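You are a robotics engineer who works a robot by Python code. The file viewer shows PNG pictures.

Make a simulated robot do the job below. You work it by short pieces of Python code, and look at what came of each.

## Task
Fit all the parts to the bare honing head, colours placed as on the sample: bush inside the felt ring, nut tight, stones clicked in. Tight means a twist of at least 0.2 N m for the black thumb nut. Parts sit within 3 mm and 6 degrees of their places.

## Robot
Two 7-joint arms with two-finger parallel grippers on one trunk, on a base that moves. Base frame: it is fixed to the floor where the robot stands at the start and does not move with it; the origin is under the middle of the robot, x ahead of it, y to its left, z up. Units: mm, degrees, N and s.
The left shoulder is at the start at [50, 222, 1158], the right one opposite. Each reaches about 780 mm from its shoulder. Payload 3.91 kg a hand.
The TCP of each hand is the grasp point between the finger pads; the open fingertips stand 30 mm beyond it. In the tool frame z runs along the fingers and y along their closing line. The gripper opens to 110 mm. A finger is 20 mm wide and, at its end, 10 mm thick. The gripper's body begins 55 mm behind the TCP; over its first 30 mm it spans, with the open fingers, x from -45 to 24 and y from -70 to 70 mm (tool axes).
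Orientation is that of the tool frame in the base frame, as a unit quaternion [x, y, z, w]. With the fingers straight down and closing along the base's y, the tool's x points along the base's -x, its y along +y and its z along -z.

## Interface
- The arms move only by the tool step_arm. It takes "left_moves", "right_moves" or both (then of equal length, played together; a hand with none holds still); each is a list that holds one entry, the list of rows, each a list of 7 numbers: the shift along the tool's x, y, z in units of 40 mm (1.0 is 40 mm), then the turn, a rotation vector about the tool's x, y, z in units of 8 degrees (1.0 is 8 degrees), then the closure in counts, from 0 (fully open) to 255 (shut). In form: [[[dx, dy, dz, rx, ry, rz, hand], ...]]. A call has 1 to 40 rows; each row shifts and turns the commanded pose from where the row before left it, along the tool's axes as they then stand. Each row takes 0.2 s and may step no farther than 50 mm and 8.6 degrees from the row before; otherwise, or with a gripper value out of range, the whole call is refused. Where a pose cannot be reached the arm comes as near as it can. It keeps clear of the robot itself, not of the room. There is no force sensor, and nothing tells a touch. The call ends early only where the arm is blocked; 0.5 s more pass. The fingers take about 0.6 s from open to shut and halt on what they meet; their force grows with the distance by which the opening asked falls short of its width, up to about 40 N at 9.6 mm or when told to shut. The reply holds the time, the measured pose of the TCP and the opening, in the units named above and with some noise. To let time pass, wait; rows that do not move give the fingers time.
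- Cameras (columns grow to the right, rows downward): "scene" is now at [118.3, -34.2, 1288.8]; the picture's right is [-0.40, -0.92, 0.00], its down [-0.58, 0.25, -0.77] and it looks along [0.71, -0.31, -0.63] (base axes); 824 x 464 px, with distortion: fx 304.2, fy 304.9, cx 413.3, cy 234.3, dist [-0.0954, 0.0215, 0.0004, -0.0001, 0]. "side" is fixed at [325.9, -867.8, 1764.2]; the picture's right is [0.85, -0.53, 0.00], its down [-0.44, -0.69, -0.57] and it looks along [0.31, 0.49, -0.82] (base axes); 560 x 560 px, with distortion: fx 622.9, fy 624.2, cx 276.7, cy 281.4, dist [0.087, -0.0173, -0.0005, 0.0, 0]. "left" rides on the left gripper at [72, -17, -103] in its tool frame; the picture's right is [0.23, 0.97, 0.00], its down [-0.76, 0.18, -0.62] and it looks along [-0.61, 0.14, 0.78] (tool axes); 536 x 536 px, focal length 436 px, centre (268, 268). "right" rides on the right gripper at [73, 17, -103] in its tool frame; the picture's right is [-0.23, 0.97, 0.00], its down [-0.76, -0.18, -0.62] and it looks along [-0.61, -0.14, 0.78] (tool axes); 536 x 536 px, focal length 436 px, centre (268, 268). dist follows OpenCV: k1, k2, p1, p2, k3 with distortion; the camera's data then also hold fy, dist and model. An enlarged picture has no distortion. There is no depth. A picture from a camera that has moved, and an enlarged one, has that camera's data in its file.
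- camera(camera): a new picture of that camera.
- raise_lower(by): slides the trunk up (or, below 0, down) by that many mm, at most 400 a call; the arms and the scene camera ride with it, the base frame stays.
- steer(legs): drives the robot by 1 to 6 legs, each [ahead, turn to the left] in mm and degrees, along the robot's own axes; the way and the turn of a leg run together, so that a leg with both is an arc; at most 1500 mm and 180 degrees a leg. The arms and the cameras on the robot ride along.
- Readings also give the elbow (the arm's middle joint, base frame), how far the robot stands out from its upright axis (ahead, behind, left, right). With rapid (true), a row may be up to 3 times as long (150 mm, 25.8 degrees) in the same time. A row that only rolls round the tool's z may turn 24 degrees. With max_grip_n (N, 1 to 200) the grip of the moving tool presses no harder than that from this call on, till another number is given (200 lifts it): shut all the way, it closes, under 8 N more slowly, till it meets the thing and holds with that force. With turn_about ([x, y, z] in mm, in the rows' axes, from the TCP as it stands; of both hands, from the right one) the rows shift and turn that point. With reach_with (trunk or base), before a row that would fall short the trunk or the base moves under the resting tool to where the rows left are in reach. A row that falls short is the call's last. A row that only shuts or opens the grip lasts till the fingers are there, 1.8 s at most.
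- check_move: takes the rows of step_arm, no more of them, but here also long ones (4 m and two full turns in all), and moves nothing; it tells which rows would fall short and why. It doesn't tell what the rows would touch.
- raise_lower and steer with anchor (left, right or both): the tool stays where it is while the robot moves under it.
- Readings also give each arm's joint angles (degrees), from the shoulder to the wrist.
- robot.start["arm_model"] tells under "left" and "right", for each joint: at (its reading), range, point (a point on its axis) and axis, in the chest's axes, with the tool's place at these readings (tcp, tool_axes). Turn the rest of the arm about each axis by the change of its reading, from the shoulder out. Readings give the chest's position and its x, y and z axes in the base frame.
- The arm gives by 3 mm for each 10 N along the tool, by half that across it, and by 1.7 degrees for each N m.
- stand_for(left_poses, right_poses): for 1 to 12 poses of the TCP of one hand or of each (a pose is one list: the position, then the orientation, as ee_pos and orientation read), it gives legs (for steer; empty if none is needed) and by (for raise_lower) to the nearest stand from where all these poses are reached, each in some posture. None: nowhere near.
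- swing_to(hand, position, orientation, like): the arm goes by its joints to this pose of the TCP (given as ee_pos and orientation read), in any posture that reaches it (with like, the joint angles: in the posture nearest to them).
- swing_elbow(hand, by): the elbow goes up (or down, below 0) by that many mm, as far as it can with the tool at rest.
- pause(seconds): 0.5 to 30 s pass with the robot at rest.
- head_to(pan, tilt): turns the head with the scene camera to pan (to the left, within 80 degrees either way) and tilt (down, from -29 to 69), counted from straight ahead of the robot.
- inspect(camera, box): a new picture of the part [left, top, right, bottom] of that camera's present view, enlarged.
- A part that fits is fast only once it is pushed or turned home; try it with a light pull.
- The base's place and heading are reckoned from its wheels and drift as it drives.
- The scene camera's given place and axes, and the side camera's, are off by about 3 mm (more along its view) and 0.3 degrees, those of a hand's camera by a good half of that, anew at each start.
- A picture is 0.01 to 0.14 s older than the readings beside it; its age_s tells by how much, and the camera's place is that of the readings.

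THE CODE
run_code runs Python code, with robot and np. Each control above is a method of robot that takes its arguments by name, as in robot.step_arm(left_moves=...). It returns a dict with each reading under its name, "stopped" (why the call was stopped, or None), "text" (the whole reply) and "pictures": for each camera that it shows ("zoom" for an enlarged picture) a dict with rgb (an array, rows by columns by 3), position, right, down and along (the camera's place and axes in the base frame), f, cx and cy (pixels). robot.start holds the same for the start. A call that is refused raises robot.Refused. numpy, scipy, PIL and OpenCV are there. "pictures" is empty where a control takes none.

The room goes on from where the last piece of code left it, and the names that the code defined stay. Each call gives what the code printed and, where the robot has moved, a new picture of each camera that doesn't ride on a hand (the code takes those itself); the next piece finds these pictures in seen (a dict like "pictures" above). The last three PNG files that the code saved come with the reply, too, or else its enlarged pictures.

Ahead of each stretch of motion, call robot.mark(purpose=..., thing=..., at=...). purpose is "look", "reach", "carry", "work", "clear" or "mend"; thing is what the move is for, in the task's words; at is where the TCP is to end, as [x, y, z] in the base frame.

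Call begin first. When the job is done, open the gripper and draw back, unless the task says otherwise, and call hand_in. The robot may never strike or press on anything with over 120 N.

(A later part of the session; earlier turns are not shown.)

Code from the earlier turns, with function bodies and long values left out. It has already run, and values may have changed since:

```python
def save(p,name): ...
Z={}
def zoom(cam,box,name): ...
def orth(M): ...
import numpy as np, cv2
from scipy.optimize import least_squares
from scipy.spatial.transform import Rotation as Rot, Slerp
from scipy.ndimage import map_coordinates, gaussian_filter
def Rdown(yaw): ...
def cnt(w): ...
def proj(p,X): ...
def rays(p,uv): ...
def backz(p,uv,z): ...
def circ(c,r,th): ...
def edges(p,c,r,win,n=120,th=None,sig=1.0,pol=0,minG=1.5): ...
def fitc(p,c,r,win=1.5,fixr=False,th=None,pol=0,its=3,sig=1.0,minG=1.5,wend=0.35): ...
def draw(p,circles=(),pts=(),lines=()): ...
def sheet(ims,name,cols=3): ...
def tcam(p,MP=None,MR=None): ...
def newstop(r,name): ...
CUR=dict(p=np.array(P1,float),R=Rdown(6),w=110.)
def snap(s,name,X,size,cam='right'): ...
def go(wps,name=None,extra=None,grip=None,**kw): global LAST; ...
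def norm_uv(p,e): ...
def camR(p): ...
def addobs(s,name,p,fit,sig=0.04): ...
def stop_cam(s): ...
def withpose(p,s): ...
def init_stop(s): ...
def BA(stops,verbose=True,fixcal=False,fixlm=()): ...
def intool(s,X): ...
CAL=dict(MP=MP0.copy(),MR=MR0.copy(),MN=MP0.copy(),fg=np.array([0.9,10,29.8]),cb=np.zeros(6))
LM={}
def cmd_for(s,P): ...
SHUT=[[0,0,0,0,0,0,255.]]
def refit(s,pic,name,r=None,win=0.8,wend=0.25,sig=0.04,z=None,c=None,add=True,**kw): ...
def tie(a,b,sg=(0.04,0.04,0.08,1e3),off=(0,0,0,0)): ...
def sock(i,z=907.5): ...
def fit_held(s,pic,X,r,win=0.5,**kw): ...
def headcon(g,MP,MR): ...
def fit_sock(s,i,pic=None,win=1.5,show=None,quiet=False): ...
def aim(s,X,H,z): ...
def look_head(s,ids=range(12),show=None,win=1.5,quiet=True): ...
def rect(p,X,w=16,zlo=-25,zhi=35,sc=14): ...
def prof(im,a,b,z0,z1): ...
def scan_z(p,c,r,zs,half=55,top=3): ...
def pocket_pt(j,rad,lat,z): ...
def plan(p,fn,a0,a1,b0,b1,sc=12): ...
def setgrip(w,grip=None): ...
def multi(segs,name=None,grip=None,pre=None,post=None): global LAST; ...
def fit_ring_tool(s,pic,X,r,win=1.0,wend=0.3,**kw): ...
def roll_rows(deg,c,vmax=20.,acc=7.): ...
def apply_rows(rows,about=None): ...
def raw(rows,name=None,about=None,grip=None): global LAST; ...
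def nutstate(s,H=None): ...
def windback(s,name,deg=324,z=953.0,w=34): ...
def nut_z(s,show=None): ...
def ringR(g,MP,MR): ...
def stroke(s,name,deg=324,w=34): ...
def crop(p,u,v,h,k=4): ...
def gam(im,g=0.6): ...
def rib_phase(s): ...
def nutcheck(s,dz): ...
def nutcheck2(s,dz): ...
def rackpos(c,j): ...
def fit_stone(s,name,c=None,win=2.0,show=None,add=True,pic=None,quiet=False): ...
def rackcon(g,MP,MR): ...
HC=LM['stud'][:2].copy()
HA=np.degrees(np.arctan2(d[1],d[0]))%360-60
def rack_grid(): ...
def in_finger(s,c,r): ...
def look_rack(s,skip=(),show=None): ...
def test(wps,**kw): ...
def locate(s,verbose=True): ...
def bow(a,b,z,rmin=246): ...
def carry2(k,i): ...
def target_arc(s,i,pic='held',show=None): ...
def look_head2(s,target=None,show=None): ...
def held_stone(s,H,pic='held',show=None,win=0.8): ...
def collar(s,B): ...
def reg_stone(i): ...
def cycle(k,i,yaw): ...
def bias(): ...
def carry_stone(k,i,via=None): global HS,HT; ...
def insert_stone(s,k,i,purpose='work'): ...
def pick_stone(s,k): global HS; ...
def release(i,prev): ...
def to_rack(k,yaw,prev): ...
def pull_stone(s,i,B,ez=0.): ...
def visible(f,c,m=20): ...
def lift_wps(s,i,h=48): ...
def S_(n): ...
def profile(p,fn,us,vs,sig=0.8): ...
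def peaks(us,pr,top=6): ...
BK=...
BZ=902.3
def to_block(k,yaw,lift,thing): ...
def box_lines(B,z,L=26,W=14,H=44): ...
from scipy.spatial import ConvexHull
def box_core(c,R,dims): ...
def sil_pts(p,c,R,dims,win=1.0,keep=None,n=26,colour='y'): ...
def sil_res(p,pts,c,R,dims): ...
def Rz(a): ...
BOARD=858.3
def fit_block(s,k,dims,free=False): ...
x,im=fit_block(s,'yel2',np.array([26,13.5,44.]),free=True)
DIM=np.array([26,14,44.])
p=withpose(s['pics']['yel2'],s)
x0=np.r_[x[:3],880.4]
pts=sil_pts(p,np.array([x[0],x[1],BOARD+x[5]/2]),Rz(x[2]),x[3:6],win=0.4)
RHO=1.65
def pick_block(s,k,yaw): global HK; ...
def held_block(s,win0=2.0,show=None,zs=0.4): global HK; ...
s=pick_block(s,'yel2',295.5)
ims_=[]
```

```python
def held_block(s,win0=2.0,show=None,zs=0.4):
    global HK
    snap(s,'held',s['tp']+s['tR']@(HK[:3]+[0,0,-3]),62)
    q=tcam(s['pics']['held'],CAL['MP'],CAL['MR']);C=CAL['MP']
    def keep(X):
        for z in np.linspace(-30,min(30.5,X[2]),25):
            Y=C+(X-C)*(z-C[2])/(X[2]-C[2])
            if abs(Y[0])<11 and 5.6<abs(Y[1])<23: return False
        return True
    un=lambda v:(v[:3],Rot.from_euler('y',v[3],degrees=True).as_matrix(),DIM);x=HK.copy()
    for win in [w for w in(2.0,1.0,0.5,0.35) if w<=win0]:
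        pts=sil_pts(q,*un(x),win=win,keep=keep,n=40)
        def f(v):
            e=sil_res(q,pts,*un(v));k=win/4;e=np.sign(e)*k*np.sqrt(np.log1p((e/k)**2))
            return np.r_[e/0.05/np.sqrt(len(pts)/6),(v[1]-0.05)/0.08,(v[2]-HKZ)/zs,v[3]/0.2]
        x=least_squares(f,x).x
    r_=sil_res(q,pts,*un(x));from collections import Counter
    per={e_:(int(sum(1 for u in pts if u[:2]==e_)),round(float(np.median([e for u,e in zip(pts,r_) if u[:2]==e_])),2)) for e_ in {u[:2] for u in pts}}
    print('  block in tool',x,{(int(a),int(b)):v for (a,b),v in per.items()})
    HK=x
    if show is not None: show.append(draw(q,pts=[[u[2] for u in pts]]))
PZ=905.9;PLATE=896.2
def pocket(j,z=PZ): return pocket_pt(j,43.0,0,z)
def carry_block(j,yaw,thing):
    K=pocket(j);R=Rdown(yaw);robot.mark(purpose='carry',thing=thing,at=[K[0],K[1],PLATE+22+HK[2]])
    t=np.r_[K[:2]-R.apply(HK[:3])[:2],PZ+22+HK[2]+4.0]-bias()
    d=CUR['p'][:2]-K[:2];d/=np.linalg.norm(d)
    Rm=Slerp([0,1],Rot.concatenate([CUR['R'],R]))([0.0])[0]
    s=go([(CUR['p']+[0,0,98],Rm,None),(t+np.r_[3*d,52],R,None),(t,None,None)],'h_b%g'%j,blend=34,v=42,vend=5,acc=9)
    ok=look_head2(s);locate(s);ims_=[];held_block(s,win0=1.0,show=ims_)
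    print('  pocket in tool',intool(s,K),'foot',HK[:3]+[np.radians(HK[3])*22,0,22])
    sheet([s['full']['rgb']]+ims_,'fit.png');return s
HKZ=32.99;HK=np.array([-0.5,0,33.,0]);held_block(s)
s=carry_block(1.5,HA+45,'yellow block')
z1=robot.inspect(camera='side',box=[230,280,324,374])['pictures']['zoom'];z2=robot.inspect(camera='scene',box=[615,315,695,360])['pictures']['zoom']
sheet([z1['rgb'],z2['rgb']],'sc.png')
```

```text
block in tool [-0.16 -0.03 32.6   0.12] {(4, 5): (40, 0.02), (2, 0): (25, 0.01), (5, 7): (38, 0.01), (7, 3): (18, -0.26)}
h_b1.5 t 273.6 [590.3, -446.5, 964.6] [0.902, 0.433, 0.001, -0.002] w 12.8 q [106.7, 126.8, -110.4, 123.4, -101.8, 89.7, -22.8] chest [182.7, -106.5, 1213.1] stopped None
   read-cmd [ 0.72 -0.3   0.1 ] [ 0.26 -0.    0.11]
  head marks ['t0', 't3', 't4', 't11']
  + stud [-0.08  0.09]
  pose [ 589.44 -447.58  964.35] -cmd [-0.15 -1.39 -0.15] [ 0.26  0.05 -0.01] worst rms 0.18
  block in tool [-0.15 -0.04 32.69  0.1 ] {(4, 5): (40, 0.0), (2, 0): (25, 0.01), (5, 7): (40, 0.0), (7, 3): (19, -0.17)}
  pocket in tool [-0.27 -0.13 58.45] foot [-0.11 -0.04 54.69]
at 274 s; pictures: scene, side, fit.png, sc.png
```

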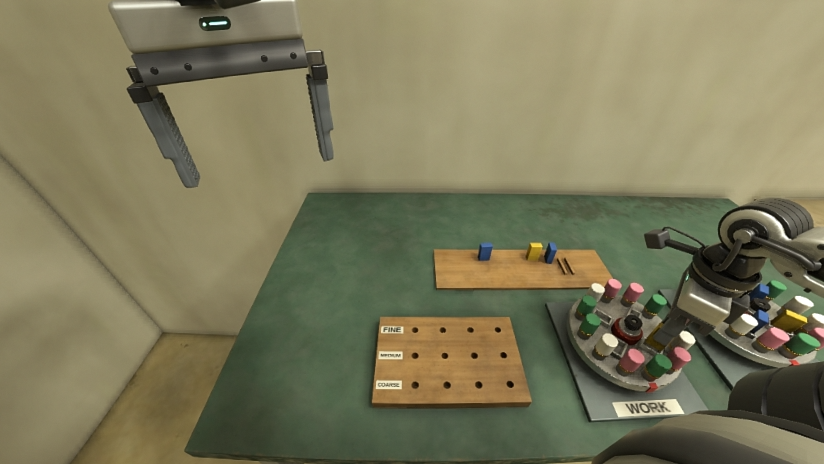

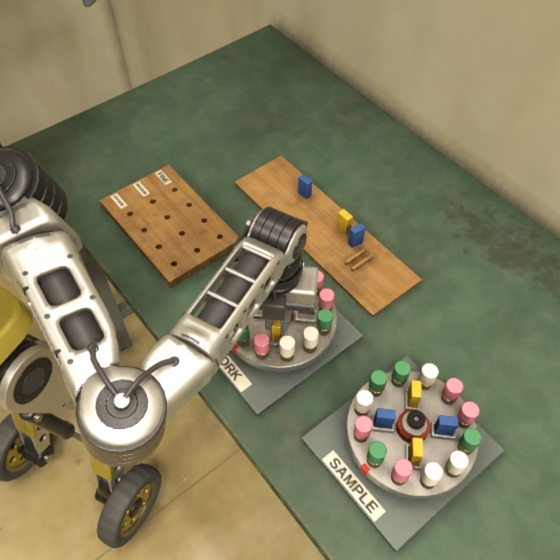

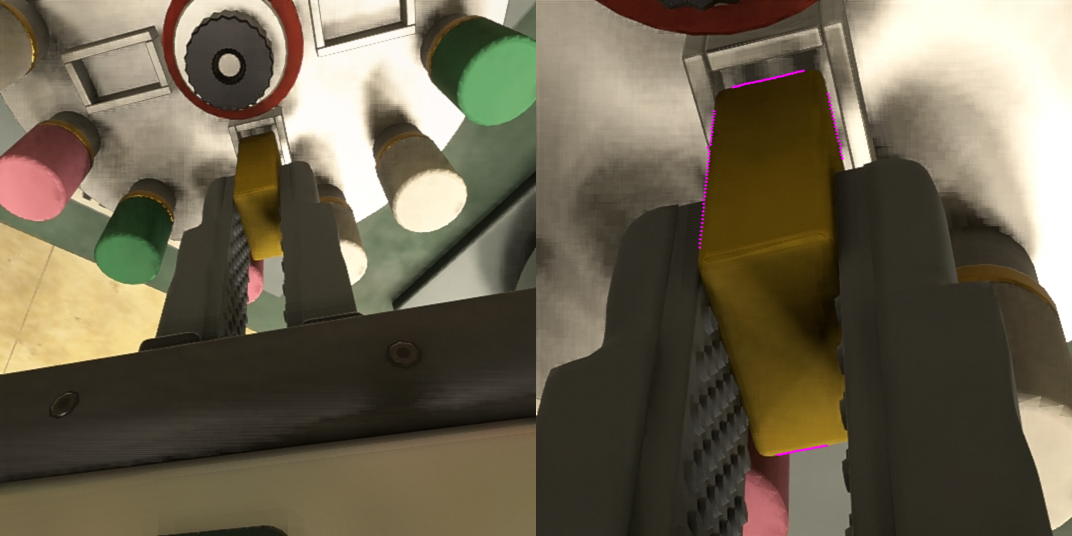

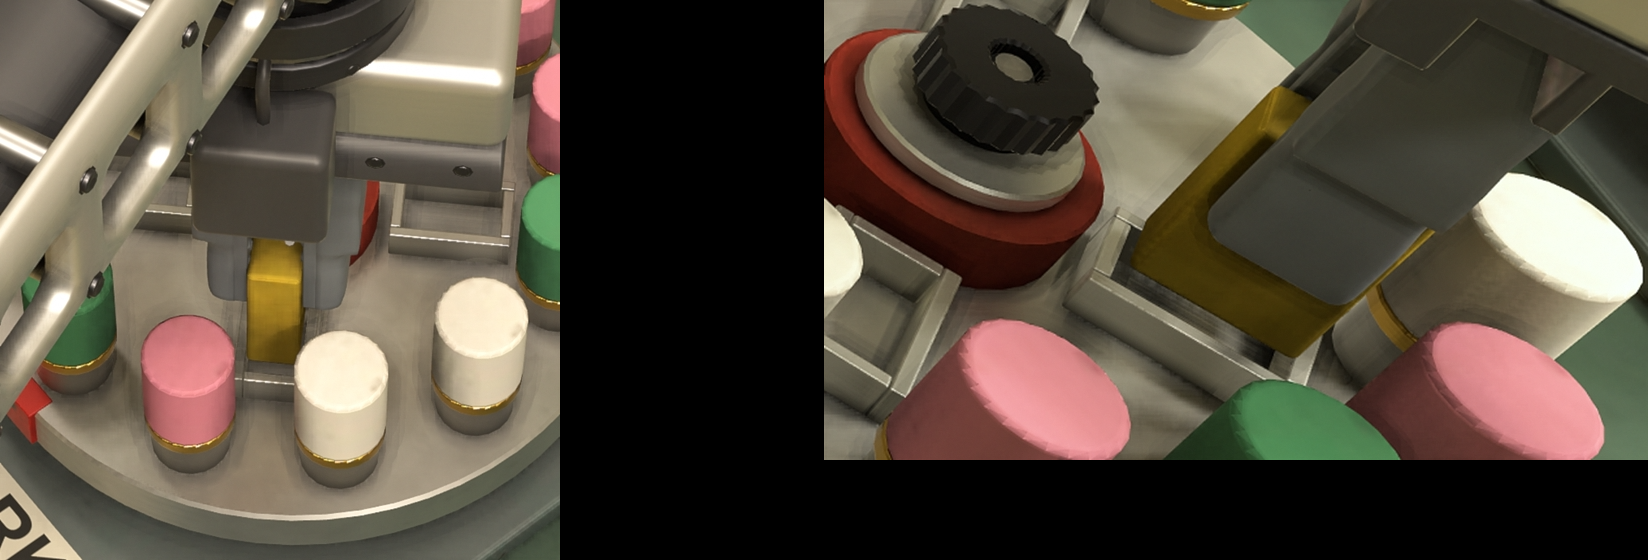

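```python
def resid(s):
    C,Rc=stop_cam(s);out={}
    for k,(n,sg) in s['obs'].items():
        l=LM[k];d=n@Rc.T;X=C[:2]+d[:,:2]*((l[2]-C[2])/d[:,2])[:,None];out[k]=round(float(np.sqrt(np.mean((np.linalg.norm(X-l[:2],axis=1)-l[3])**2))),2)
    return out
def clean(s):
    while len(s['obs'])>2:
        r_=resid(s);k=max(r_,key=r_.get)
        if r_[k]<0.1: break
        print('  drop',k,r_);s['obs'].pop(k);locate(s)
clean(s);print(resid(s),intool(s,pocket(1.5)))
def pocket_check(s,j):
    K=pocket(j);end=-1 if (s['tR'][:,0]@(K-np.r_[HC,PZ]))<0 else 1
    p=withpose(snap(s,'pk',pocket_pt(j,43+end*10,0,PZ),30),s)
    im=plan(p,lambda a,b:pocket_pt(j,a,b,PZ),43+end*10-13,43+end*10+13,-13,13,sc=20).copy()
    for a in(-16.5,-13.5,13.5,16.5):
        u=int((a-end*10+13)*20);im[::8,max(u,0):max(u+1,0)]=(0,255,255)
    for b in(-10.5,-7.5,7.5,10.5): im[int((13-b)*20),::8]=(0,255,255)
    return im
im=pocket_check(s,1.5)
o,u,a,b=rect(z2,pocket(1.5)+[2,2,0],w=24,zlo=-22,zhi=22,sc=12)
sheet([im,gam(o)],'fit.png');print(u,s['tR'][:,0])
```

```text
drop t11 {'t0': 0.06, 't3': 0.03, 't4': 0.04, 't11': 0.18, 'stud': 0.03}
  pose [ 589.44 -447.58  964.28] -cmd [-0.14 -1.38 -0.21] [ 0.19  0.08 -0.01] worst rms 0.05
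{'t0': 0.05, 't3': 0.03, 't4': 0.04, 'stud': 0.02} [-0.2  -0.14 58.38]
[-0.79 -0.62  0.  ] [0.63 0.78 0.  ]
at 274 s; pictures: fit.png
```

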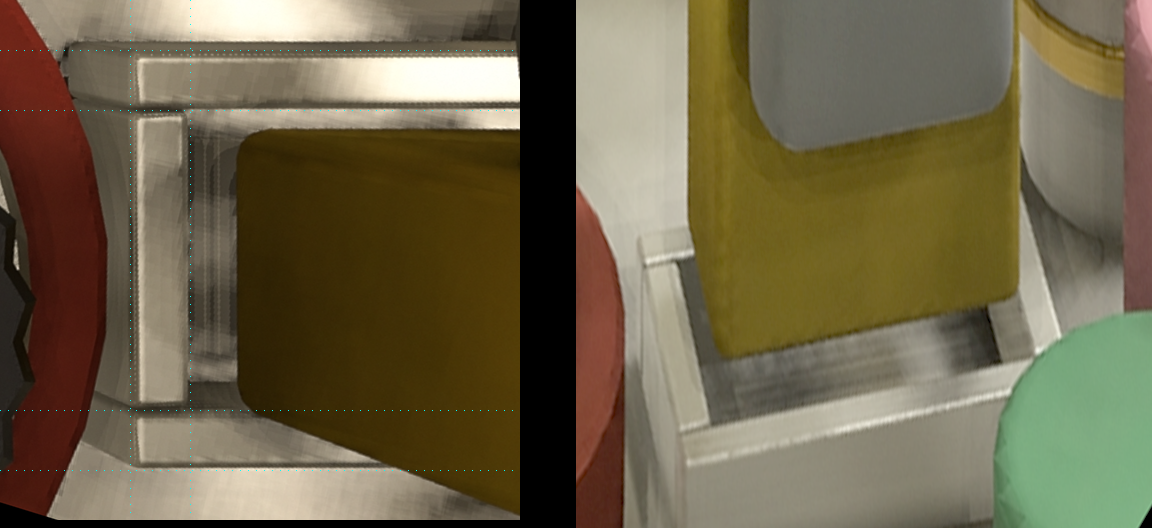

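```python
def insert_block(s,j,thing,press=5.0):
    K=pocket(j);foot=HK[:3]+[np.radians(HK[3])*22,0,22];zs=PLATE+foot[2]
    robot.mark(purpose='work',thing=thing,at=[K[0],K[1],zs])
    t=aim(s,K,foot,zs+4.5);dz=t[2]-(zs+4.5);print('  correction',t-CUR['p'])
    assert np.linalg.norm((t-CUR['p'])[:2])<2.6,'large correction'
    gap=intool(s,K)[2]-foot[2];assert gap>0.8,'gap'
    r=multi([([([t[0],t[1],CUR['p'][2]-(gap-1.5)*0.8],None,None)],dict(acc=3)),([(t,None,None)],dict(v=5,acc=3))])
    lag=r['right_ee_pos'][2]-(zs+4.5);ez=0.4*(-dz+(r['right_ee_pos'][2]-t[2]));print('  entered, lag',round(lag,1),'z offset',round(ez,1))
    assert lag<3.0,'not entered'
    s=go([([t[0],t[1],zs-press-ez],None,None)],'p_b%g'%j,v=6,acc=3);s['contact']=True;s['ez']=ez
    look_head2(s);locate(s);clean(s);ims_=[];H0=HK.copy();held_block(s,win0=0.5,show=ims_)
    sheet([s['full']['rgb']]+ims_,'fit.png')
    print('  seat error',round(s['tp'][2]-zs,2),'press N',round((s['tp'][2]-CUR['p'][2]-ez)/0.3,1),'slip',HK-H0)
    return s
s=insert_block(s,1.5,'yellow block')
```

```text
correction [-0.14  0.01 -8.89]
  entered, lag 0.4 z offset -0.0
p_b1.5 t 275.9 [590.9, -446.0, 951.3] [0.902, 0.432, 0.001, 0.001] w 12.8 q [105.9, 126.2, -113.2, 122.8, -103.5, 86.6, -22.4] chest [180.2, -107.1, 1213.6] stopped None
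   read-cmd [1.46 0.19 5.4 ] [-0.05 -0.15  0.01]
  head marks ['t3']
  + stud [-0.01  0.19]
  pose [ 589.25 -446.57  950.71] -cmd [-0.19 -0.38  4.81] [-0.11 -0.09  0.02] worst rms 0.03
  block in tool [-0.45 -0.1  33.02 -0.09] {(4, 5): (37, 0.01), (2, 0): (25, -0.02), (5, 7): (20, -0.02), (7, 3): (18, -0.11)}
  seat error -0.18 press N 16.1 slip [-0.3  -0.06  0.33 -0.19]
at 276 s; pictures: scene, side, fit.png
```

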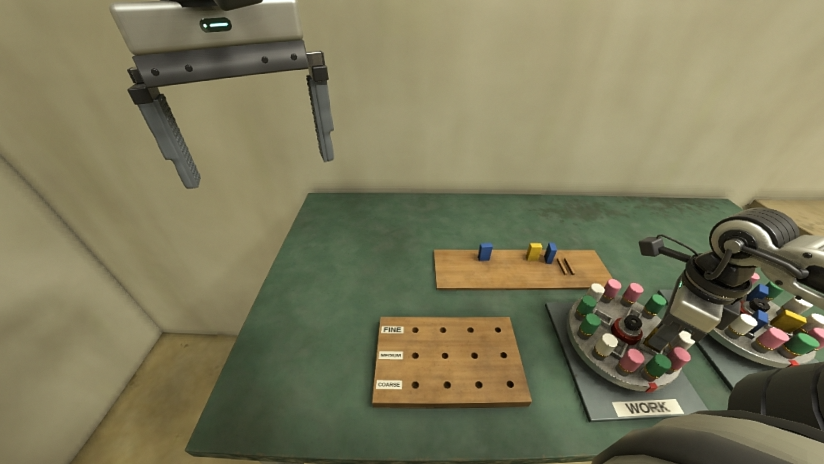

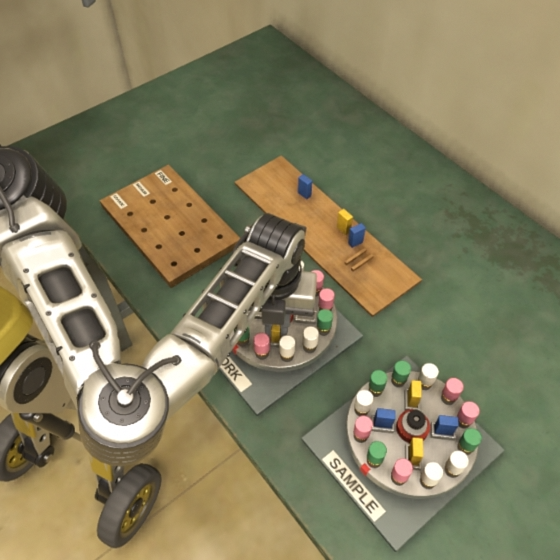

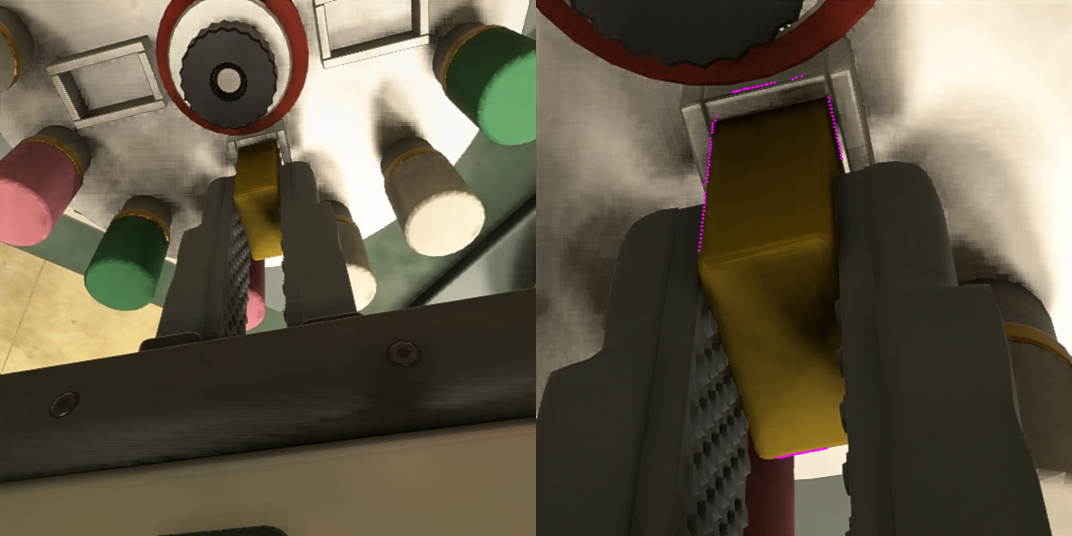

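```python
def pull_block(s,j):
    z1=s['tp'][2]
    s=go([([CUR['p'][0],CUR['p'][1],z1+1.9-min(s['ez'],0.2)],None,None)],'u_b%g'%j,v=4,acc=3,vend=0.8);s['contact']=True
    look_head2(s);locate(s);clean(s);p=snap(s,'held',s['tp']+s['tR']@(HK[:3]+[0,0,-3]),62)
    s['rise']=s['tp'][2]-z1;print('  rise',round(s['rise'],2));sheet([s['full']['rgb'],p['rgb']],'fit.png');return s
s=pull_block(s,1.5)
```

```text
u_b1.5 t 277.3 [588.8, -447.5, 952.0] [0.902, 0.432, 0.0, -0.001] w 12.8 q [105.6, 126.5, -112.5, 123.0, -103.0, 86.9, -22.6] chest [181.8, -106.5, 1213.3] stopped None
   read-cmd [-0.64 -1.31 -0.62] [0.1  0.05 0.01]
  head marks ['t0', 't3']
  + stud [0.03 0.  ]
  pose [ 588.69 -447.55  952.18] -cmd [-0.74 -1.36 -0.44] [0.05 0.06 0.01] worst rms 0.05
  rise 1.47
at 277 s; pictures: scene, side, fit.png
```

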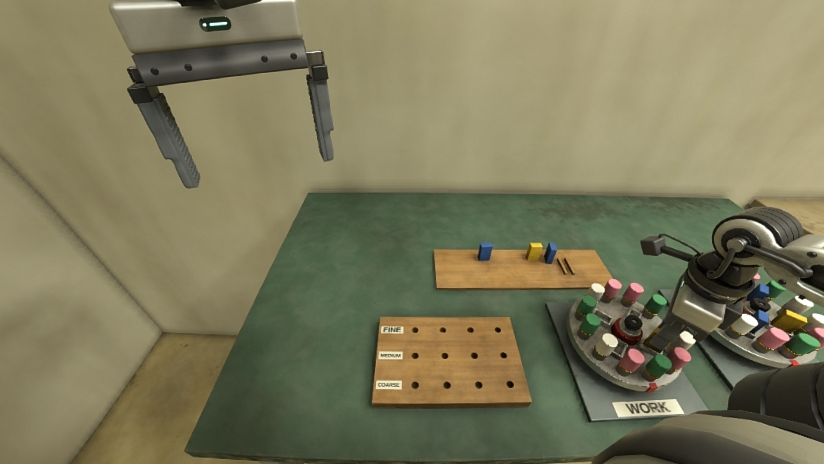

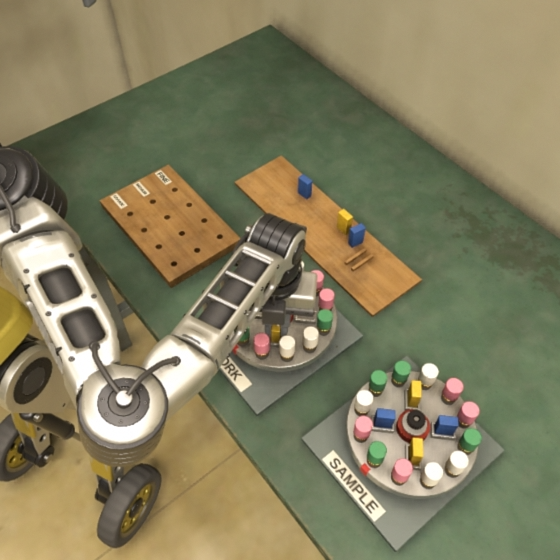

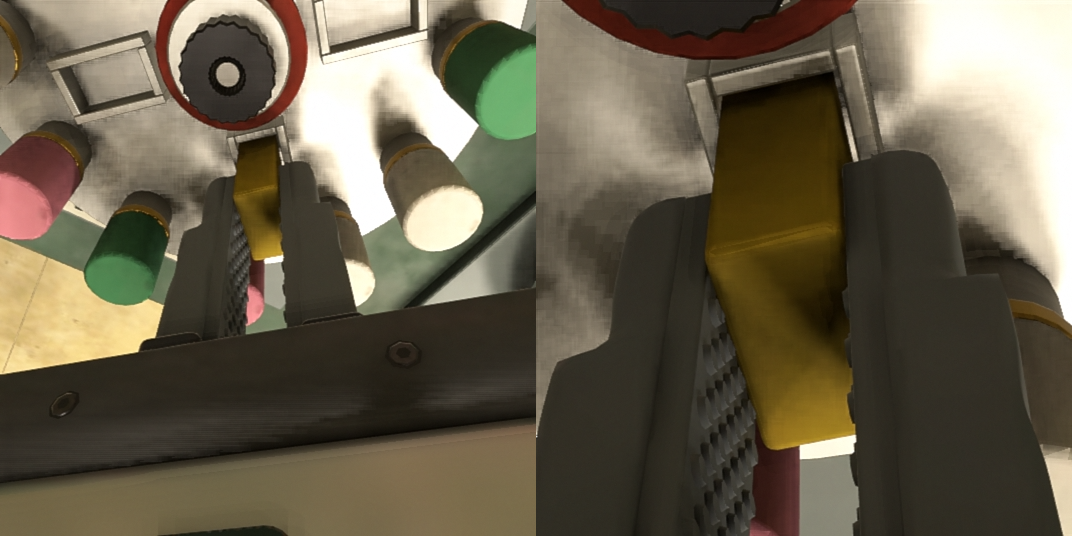

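```python
zs=950.75;K=pocket(1.5)
print('off centre now',s['tR'].T@(s['tp']+s['tR']@np.array([-0.11,-0.04,54.69])-K))
s=go([([CUR['p'][0]+0.2,CUR['p'][1]+0.3,zs-8.7],None,None)],'p2_b1.5',v=5,acc=3);s['contact']=True;s['ez']=-0.3
look_head2(s);locate(s);clean(s)
print('off centre',s['tR'].T@(s['tp']+s['tR']@np.array([-0.11,-0.04,54.69])-K),'z',s['tp'][2])
s=pull_block(s,1.5)
print('off centre',s['tR'].T@(s['tp']+s['tR']@np.array([-0.11,-0.04,54.69])-K),'z',s['tp'][2])
```

```text
off centre now [-0.46 -0.37  8.41]
p2_b1.5 t 278.3 [589.1, -447.0, 950.6] [0.902, 0.433, 0.0, 0.002] w 12.8 q [106.9, 126.5, -114.0, 122.7, -104.2, 86.9, -22.6] chest [179.7, -105.5, 1214.4] stopped None
   read-cmd [-0.54 -1.11  8.55] [-0.21 -0.1   0.11]
  head marks ['t0', 't3']
  + stud [-0.    0.01]
  pose [ 588.58 -447.14  950.56] -cmd [-1.06 -1.25  8.51] [-0.32 -0.12  0.05] worst rms 0.05
off centre [-0.34 -0.43 10.03] z 950.5552206257721
u_b1.5 t 279.8 [589.3, -445.4, 952.9] [0.902, 0.432, -0.001, 0.0] w 12.6 q [106.5, 126.6, -113.1, 122.9, -103.4, 87.3, -22.6] chest [182.3, -106.2, 1215.3] stopped None
   read-cmd [-0.34  0.49  0.14] [-0.05  0.1   0.01]
  head marks ['t0', 't3']
  + stud [0.01 0.03]
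  pose [ 589.26 -447.23  952.23] -cmd [-0.38 -1.34 -0.53] [-0.02  0.12  0.02] worst rms 0.04
  rise 1.67
off centre [ 0.07 -0.13  8.36] z 952.2288291141327
at 280 s; pictures: scene, side, fit.png
```

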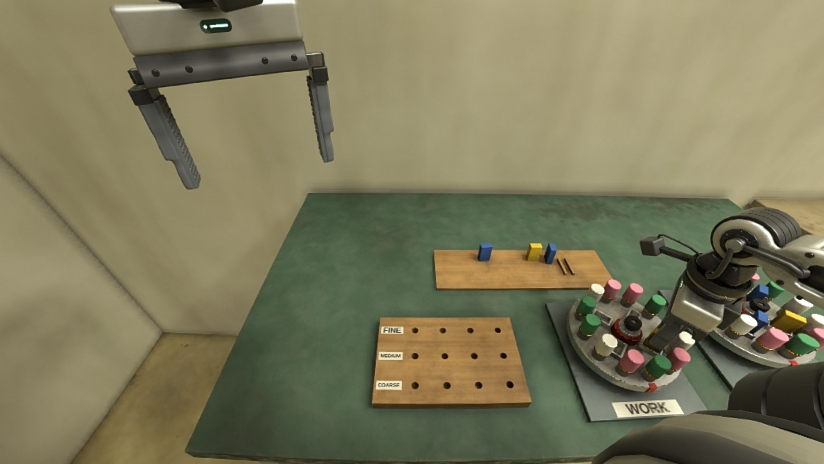

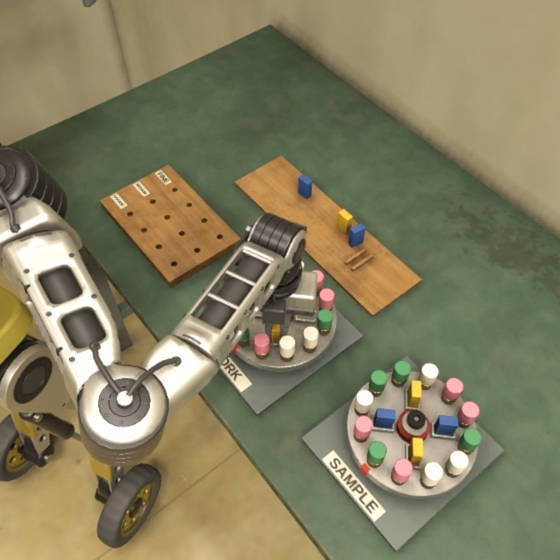

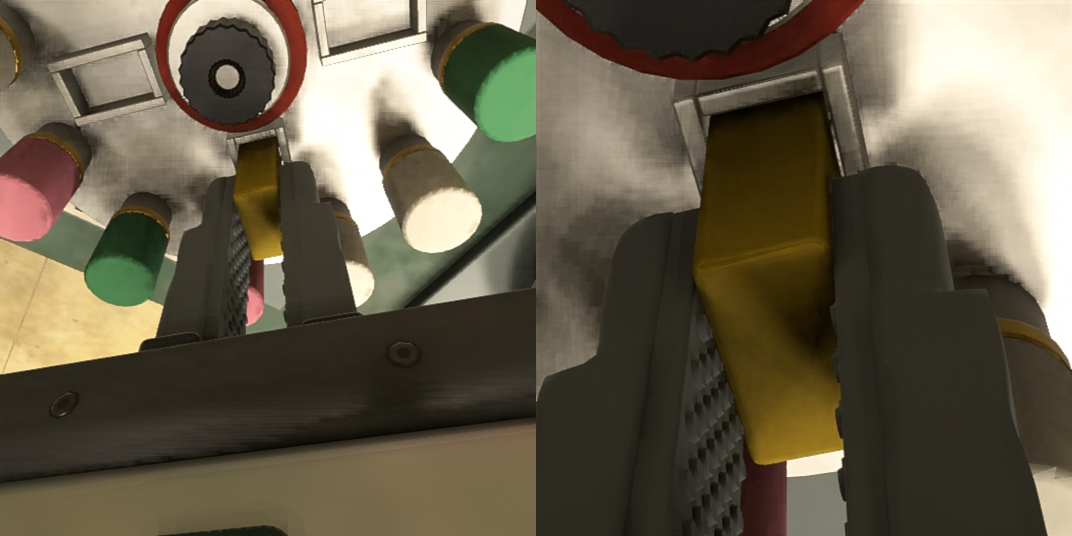

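```python
r=raw([[0,0,2.0/40,0,0,0,255.]]);
robot.mark(purpose='clear',thing='yellow block',at=(CUR['p']+[0,0,30]).round(1).tolist())
setgrip(20)
s=to_block('yel1',276.6,[(CUR['p']+[0,0,52],None,20)],'yellow block')
x,im=fit_block(s,'yel1',DIM);print(intool(s,np.r_[x[:2],BZ]))
z1=robot.inspect(camera='side',box=[215,250,345,380])['pictures']['zoom']
sheet([s['full']['rgb'],im,z1['rgb']],'fit.png')
```

```text
r_yel1 t 284.0 [834.6, -297.1, 937.5] [0.664, 0.747, -0.002, 0.0] w 31.8 q [94.3, 64.1, -115.2, 68.7, -80.2, 71.2, -64.2] chest [181.4, -106.7, 1217.0] stopped None
   read-cmd [ 1.17 -0.47 -1.5 ] [-0.17  0.15  0.13]
  pose [ 833.78 -296.98  937.87] -cmd [ 0.36 -0.34 -1.13] [-0.3   0.1   0.06] worst rms 9.00
yel1 [ 832.99 -297.95   95.97   26.     14.     44.  ] n 156 med 0.031
[-0.7  -0.82 35.58]
at 284 s; pictures: scene, side, fit.png
```

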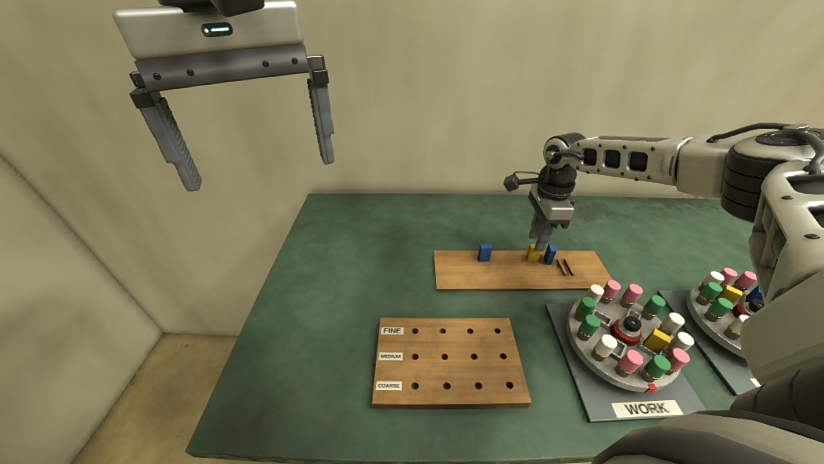

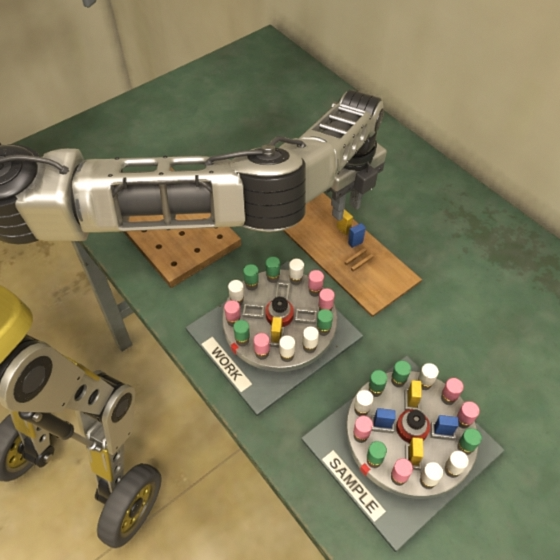

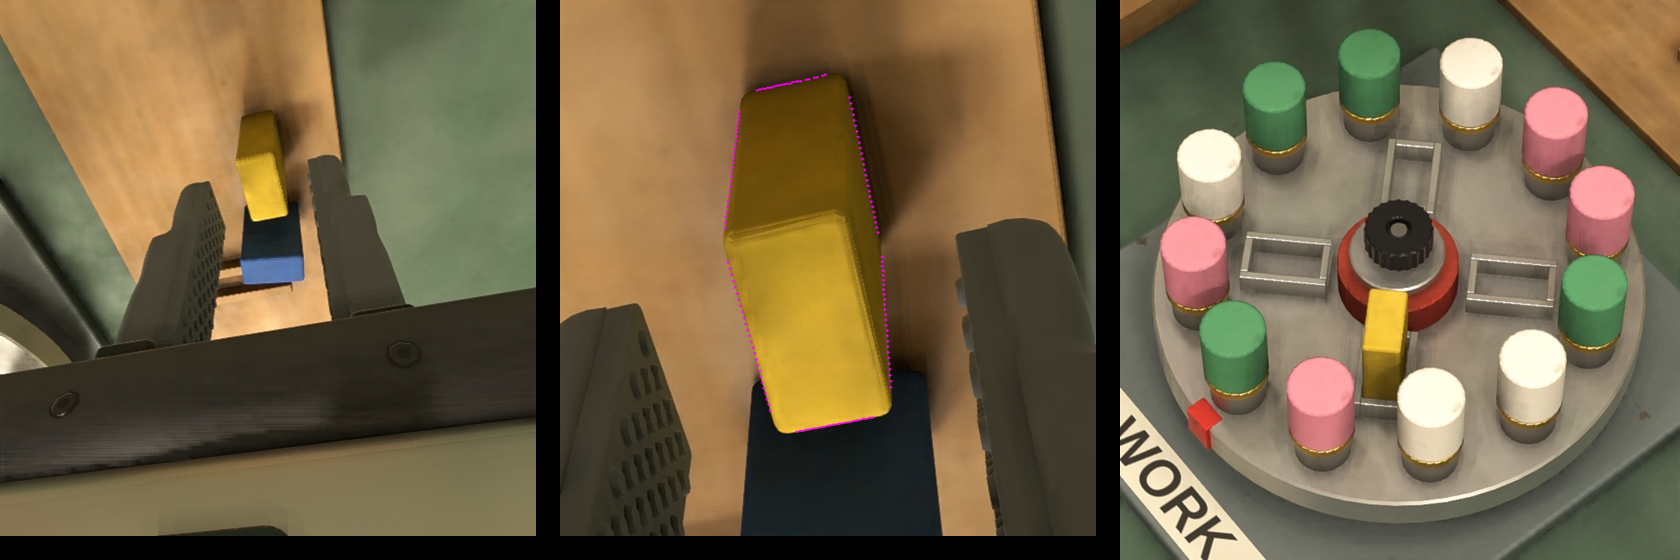

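```python
s=pick_block(s,'yel1',276.6);HKZ=HK[2];held_block(s)
s=carry_block(7.5,HA+45,'yellow block');clean(s);print(intool(s,pocket(7.5)))
save({'rgb':pocket_check(s,7.5)},'sc.png')
```

```text
yel1 [ 832.99 -297.95   95.97   26.     14.     44.  ] n 156 med 0.031
g_yel1 t 285.8 [832.9, -299.6, 912.0] [0.669, 0.744, -0.003, 0.0] w 13.1 q [90.6, 63.1, -115.2, 67.0, -79.7, 67.7, -64.4] chest [181.4, -106.7, 1217.0] stopped None
   read-cmd [ 0.27 -1.99 -1.23] [-0.26  0.23  0.11]
  pose [ 832.46 -299.53  912.29] -cmd [-0.17 -1.92 -0.94] [-0.27  0.2   0.15] worst rms 9.00
  block in tool [ 1.11  0.12 32.1   0.07] {(4, 5): (38, -0.17), (2, 0): (24, 0.01), (5, 7): (40, 0.02)}
h_b7.5 t 289.3 [642.6, -380.3, 964.4] [0.901, 0.433, -0.001, -0.002] w 13.0 q [111.3, 109.2, -118.6, 119.2, -99.9, 86.2, -9.2] chest [182.8, -107.1, 1214.4] stopped None
   read-cmd [ 0.02 -0.23  0.4 ] [0.16 0.2  0.16]
  head marks ['t5', 't6', 't7', 't8', 't9']
  pose [ 642.12 -381.1   963.95] -cmd [-0.46 -1.02 -0.05] [0.15 0.18 0.07] worst rms 0.13
  block in tool [ 1.28  0.18 31.95  0.11] {(4, 5): (40, -0.06), (2, 0): (24, 0.03), (5, 7): (40, 0.02), (7, 3): (21, 0.25)}
  pocket in tool [ 1.07  0.54 58.05] foot [ 1.32  0.18 53.95]
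  drop t9 {'t5': 0.03, 't6': 0.04, 't7': 0.06, 't8': 0.06, 't9': 0.13}
  pose [ 642.11 -381.12  963.86] -cmd [-0.47 -1.05 -0.14] [0.12 0.16 0.07] worst rms 0.05
[ 1.12  0.5  57.96]
at 289 s; pictures: scene, side, fit.png, sc.png
```

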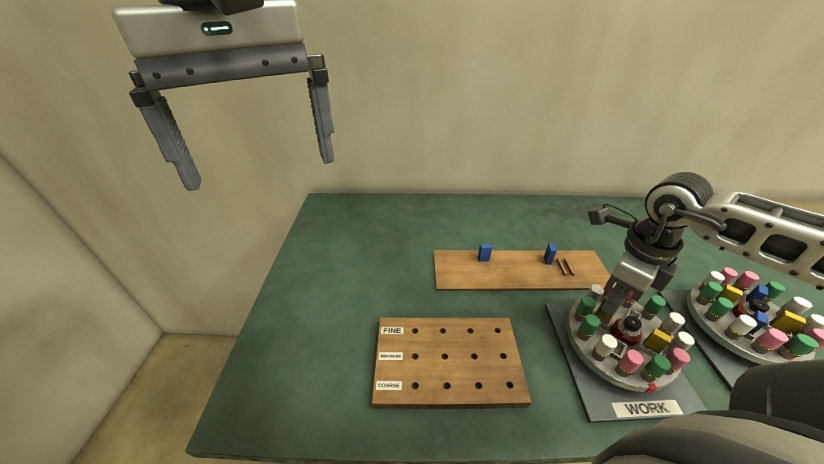

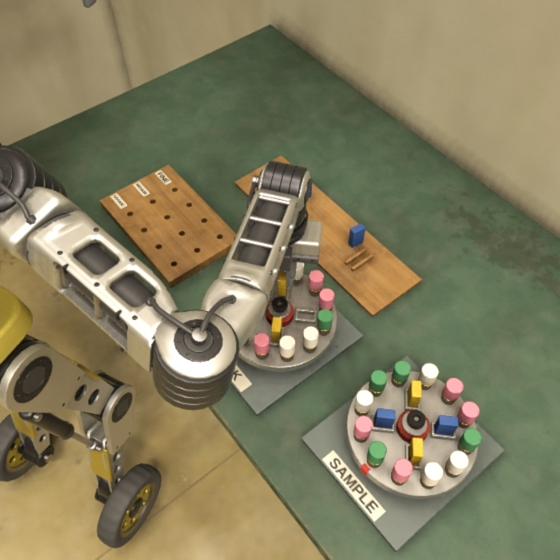

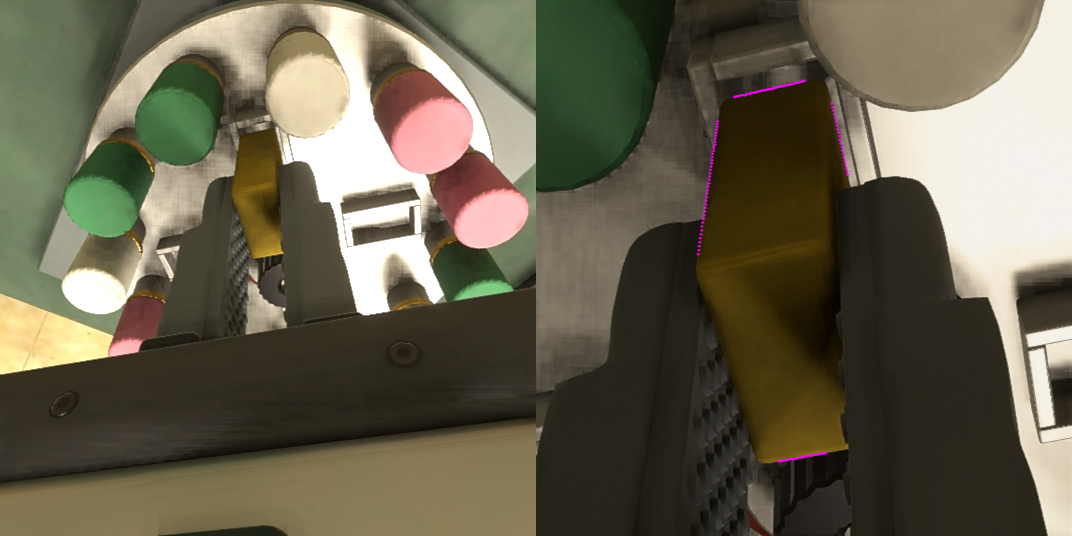

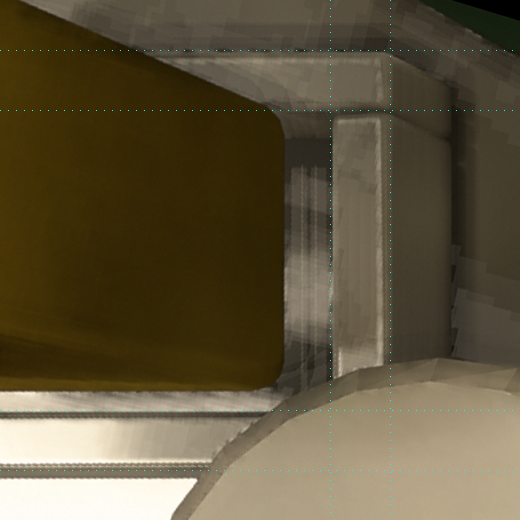

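```python
s=insert_block(s,7.5,'yellow block')
```

```text
correction [ 0.11 -0.35 -9.21]
  entered, lag -0.4 z offset -0.3
p_b7.5 t 291.7 [643.3, -380.8, 950.0] [0.901, 0.433, -0.002, -0.001] w 13.0 q [109.8, 108.3, -120.6, 118.1, -100.8, 82.9, -9.2] chest [180.2, -106.4, 1215.6] stopped None
   read-cmd [ 0.61 -0.37  4.6 ] [0.   0.26 0.16]
  head marks ['t6', 't7', 't8', 't9']
  pose [ 642.47 -381.7   950.15] -cmd [-0.22 -1.28  4.75] [-0.05  0.32  0.03] worst rms 0.07
  block in tool [ 1.45  0.18 31.78  0.23] {(4, 5): (40, -0.1), (2, 0): (26, 0.04), (5, 7): (36, 0.05), (7, 3): (17, 0.06)}
  seat error 0.0 press N 16.7 slip [ 0.17 -0.   -0.17  0.12]
at 292 s; pictures: scene, side, fit.png
```

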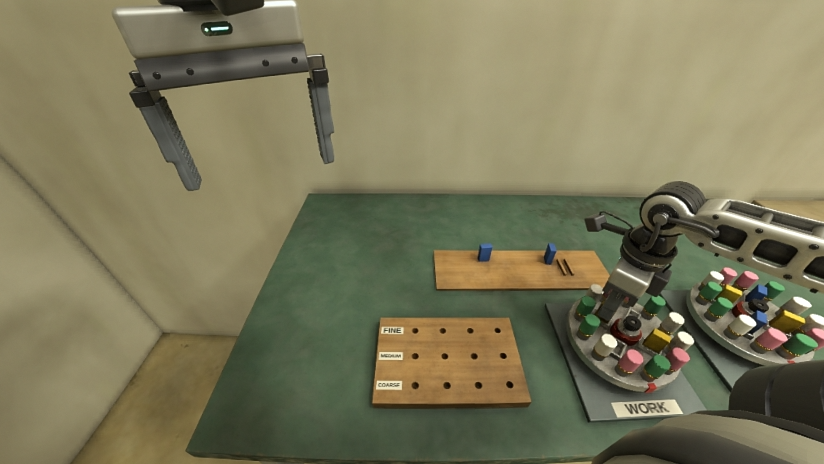

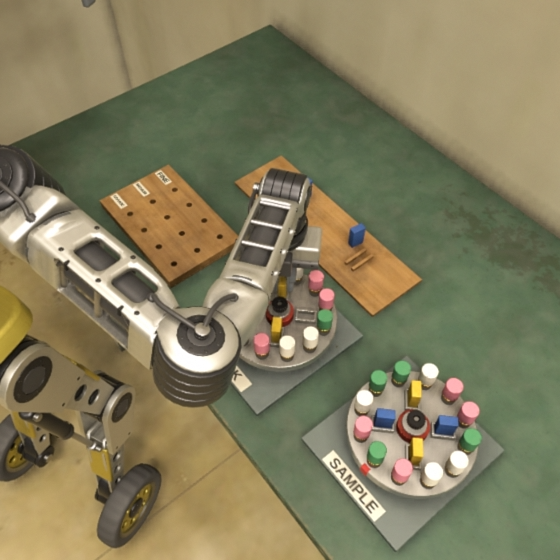

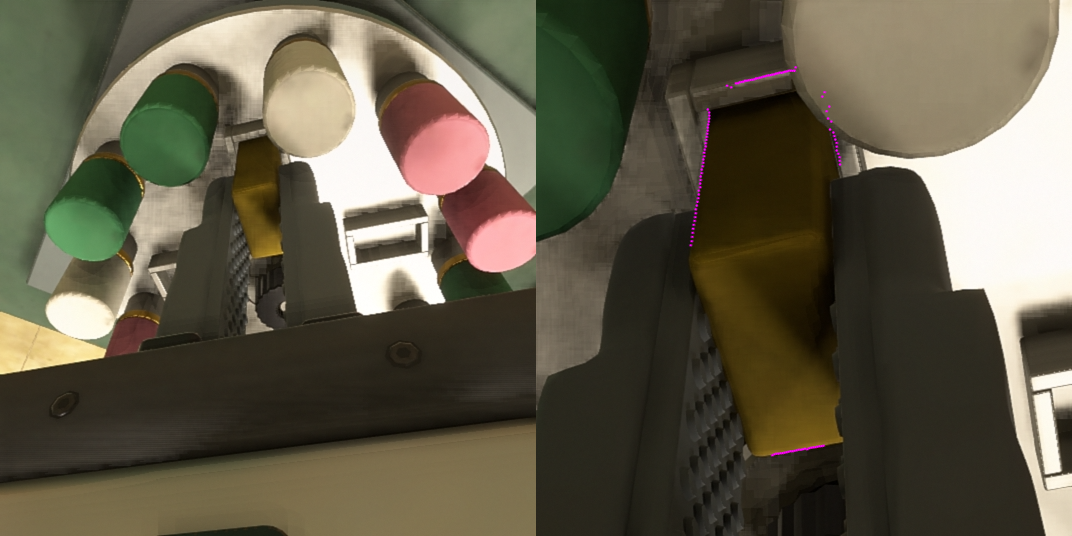

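```python
s=pull_block(s,7.5)
zoom('side',[320,205,400,285],'z1.png')
```

```text
u_b7.5 t 293.0 [642.7, -382.2, 951.3] [0.901, 0.433, -0.001, -0.001] w 13.0 q [109.7, 108.7, -119.9, 118.5, -100.6, 83.4, -9.2] chest [181.9, -106.8, 1215.9] stopped None
   read-cmd [ 0.01 -1.77 -1.01] [0.05 0.15 0.16]
  head marks ['t5', 't6', 't7', 't8', 't9']
  pose [ 642.3  -381.89  952.01] -cmd [-0.39 -1.46 -0.3 ] [0.09 0.24 0.07] worst rms 0.06
  rise 1.86
at 293 s; pictures: scene, side, fit.png, z1.png.png
```

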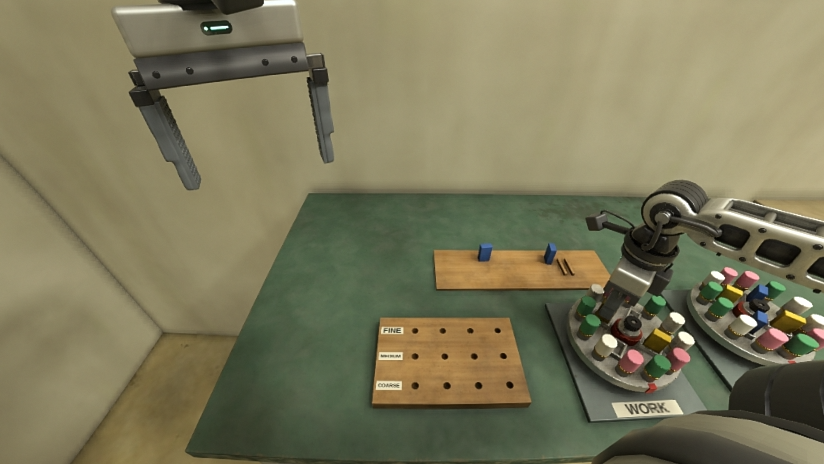

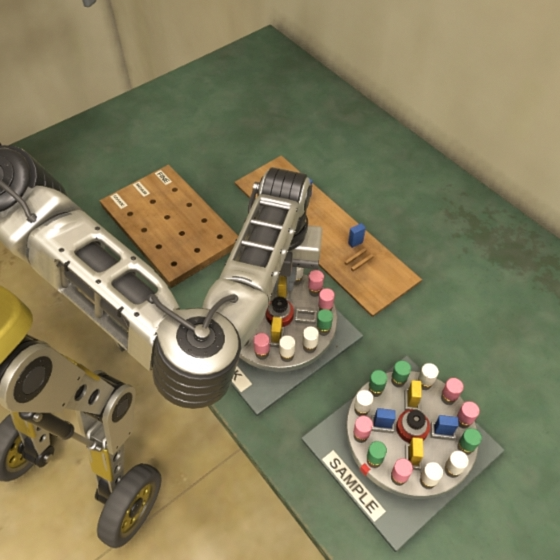

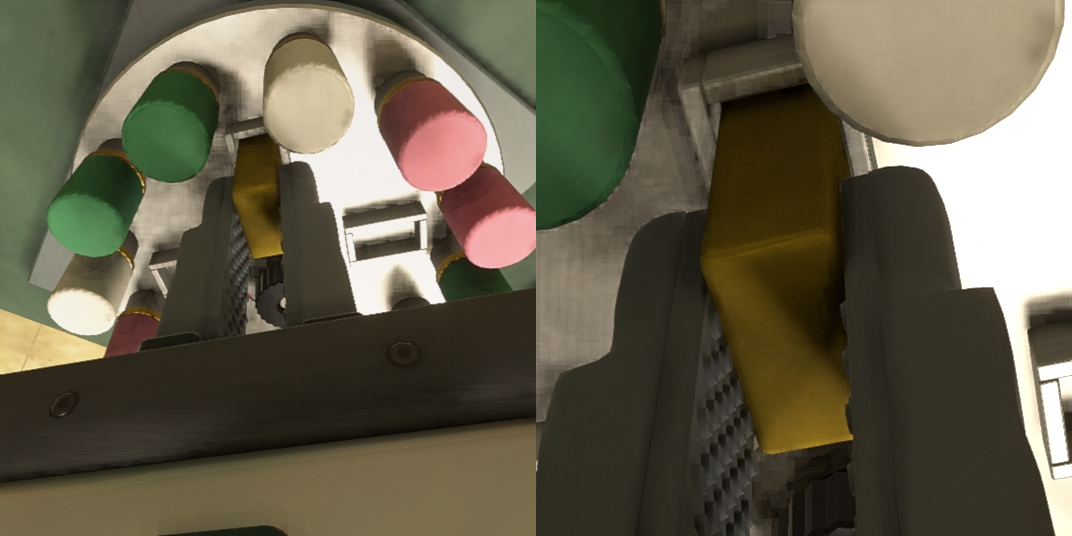

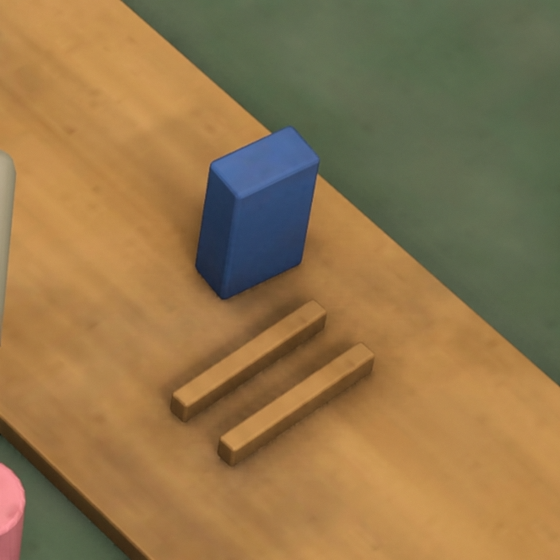

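```python
robot.mark(purpose='work',thing='yellow block',at=[642.5,-381.0,950.1])
r=raw([[0,0,2.1/40,0,0,0,255.]])
robot.mark(purpose='clear',thing='yellow block',at=[642.5,-381.0,1002.])
setgrip(20)
print(CUR)
s=to_block('blue2',178.1,[(CUR['p']+[0,0,52],None,20)],'blue block')
x,im=fit_block(s,'blue2',DIM)
print(intool(s,np.r_[x[:2],BZ]))
sheet([s['full']['rgb'],im],'fit.png')
```

```text
{'p': array([ 642.69, -380.43,  950.21]), 'R': Rotation.from_matrix(array([[ 0.63,  0.78, -0.  ],
                            [ 0.78, -0.63,  0.  ],
                            [ 0.  , -0.  , -1.  ]])), 'w': 20}
r_blue2 t 297.4 [833.9, -334.1, 939.1] [1.0, -0.015, 0.001, 0.0] w 32.1 q [96.8, 67.8, -118.8, 67.9, -78.6, 70.2, 29.3] chest [182.4, -106.6, 1217.0] stopped None
   read-cmd [0.34 0.06 0.1 ] [-0.   -0.11  0.18]
  pose [ 833.28 -334.44  938.92] -cmd [-0.29 -0.28 -0.08] [ 0.03 -0.06  0.12] worst rms 9.00
blue2 [ 832.9  -336.63   -2.21   26.     14.     44.  ] n 150 med 0.026
[-0.35  2.22 36.62]
at 297 s; pictures: scene, side, fit.png
```

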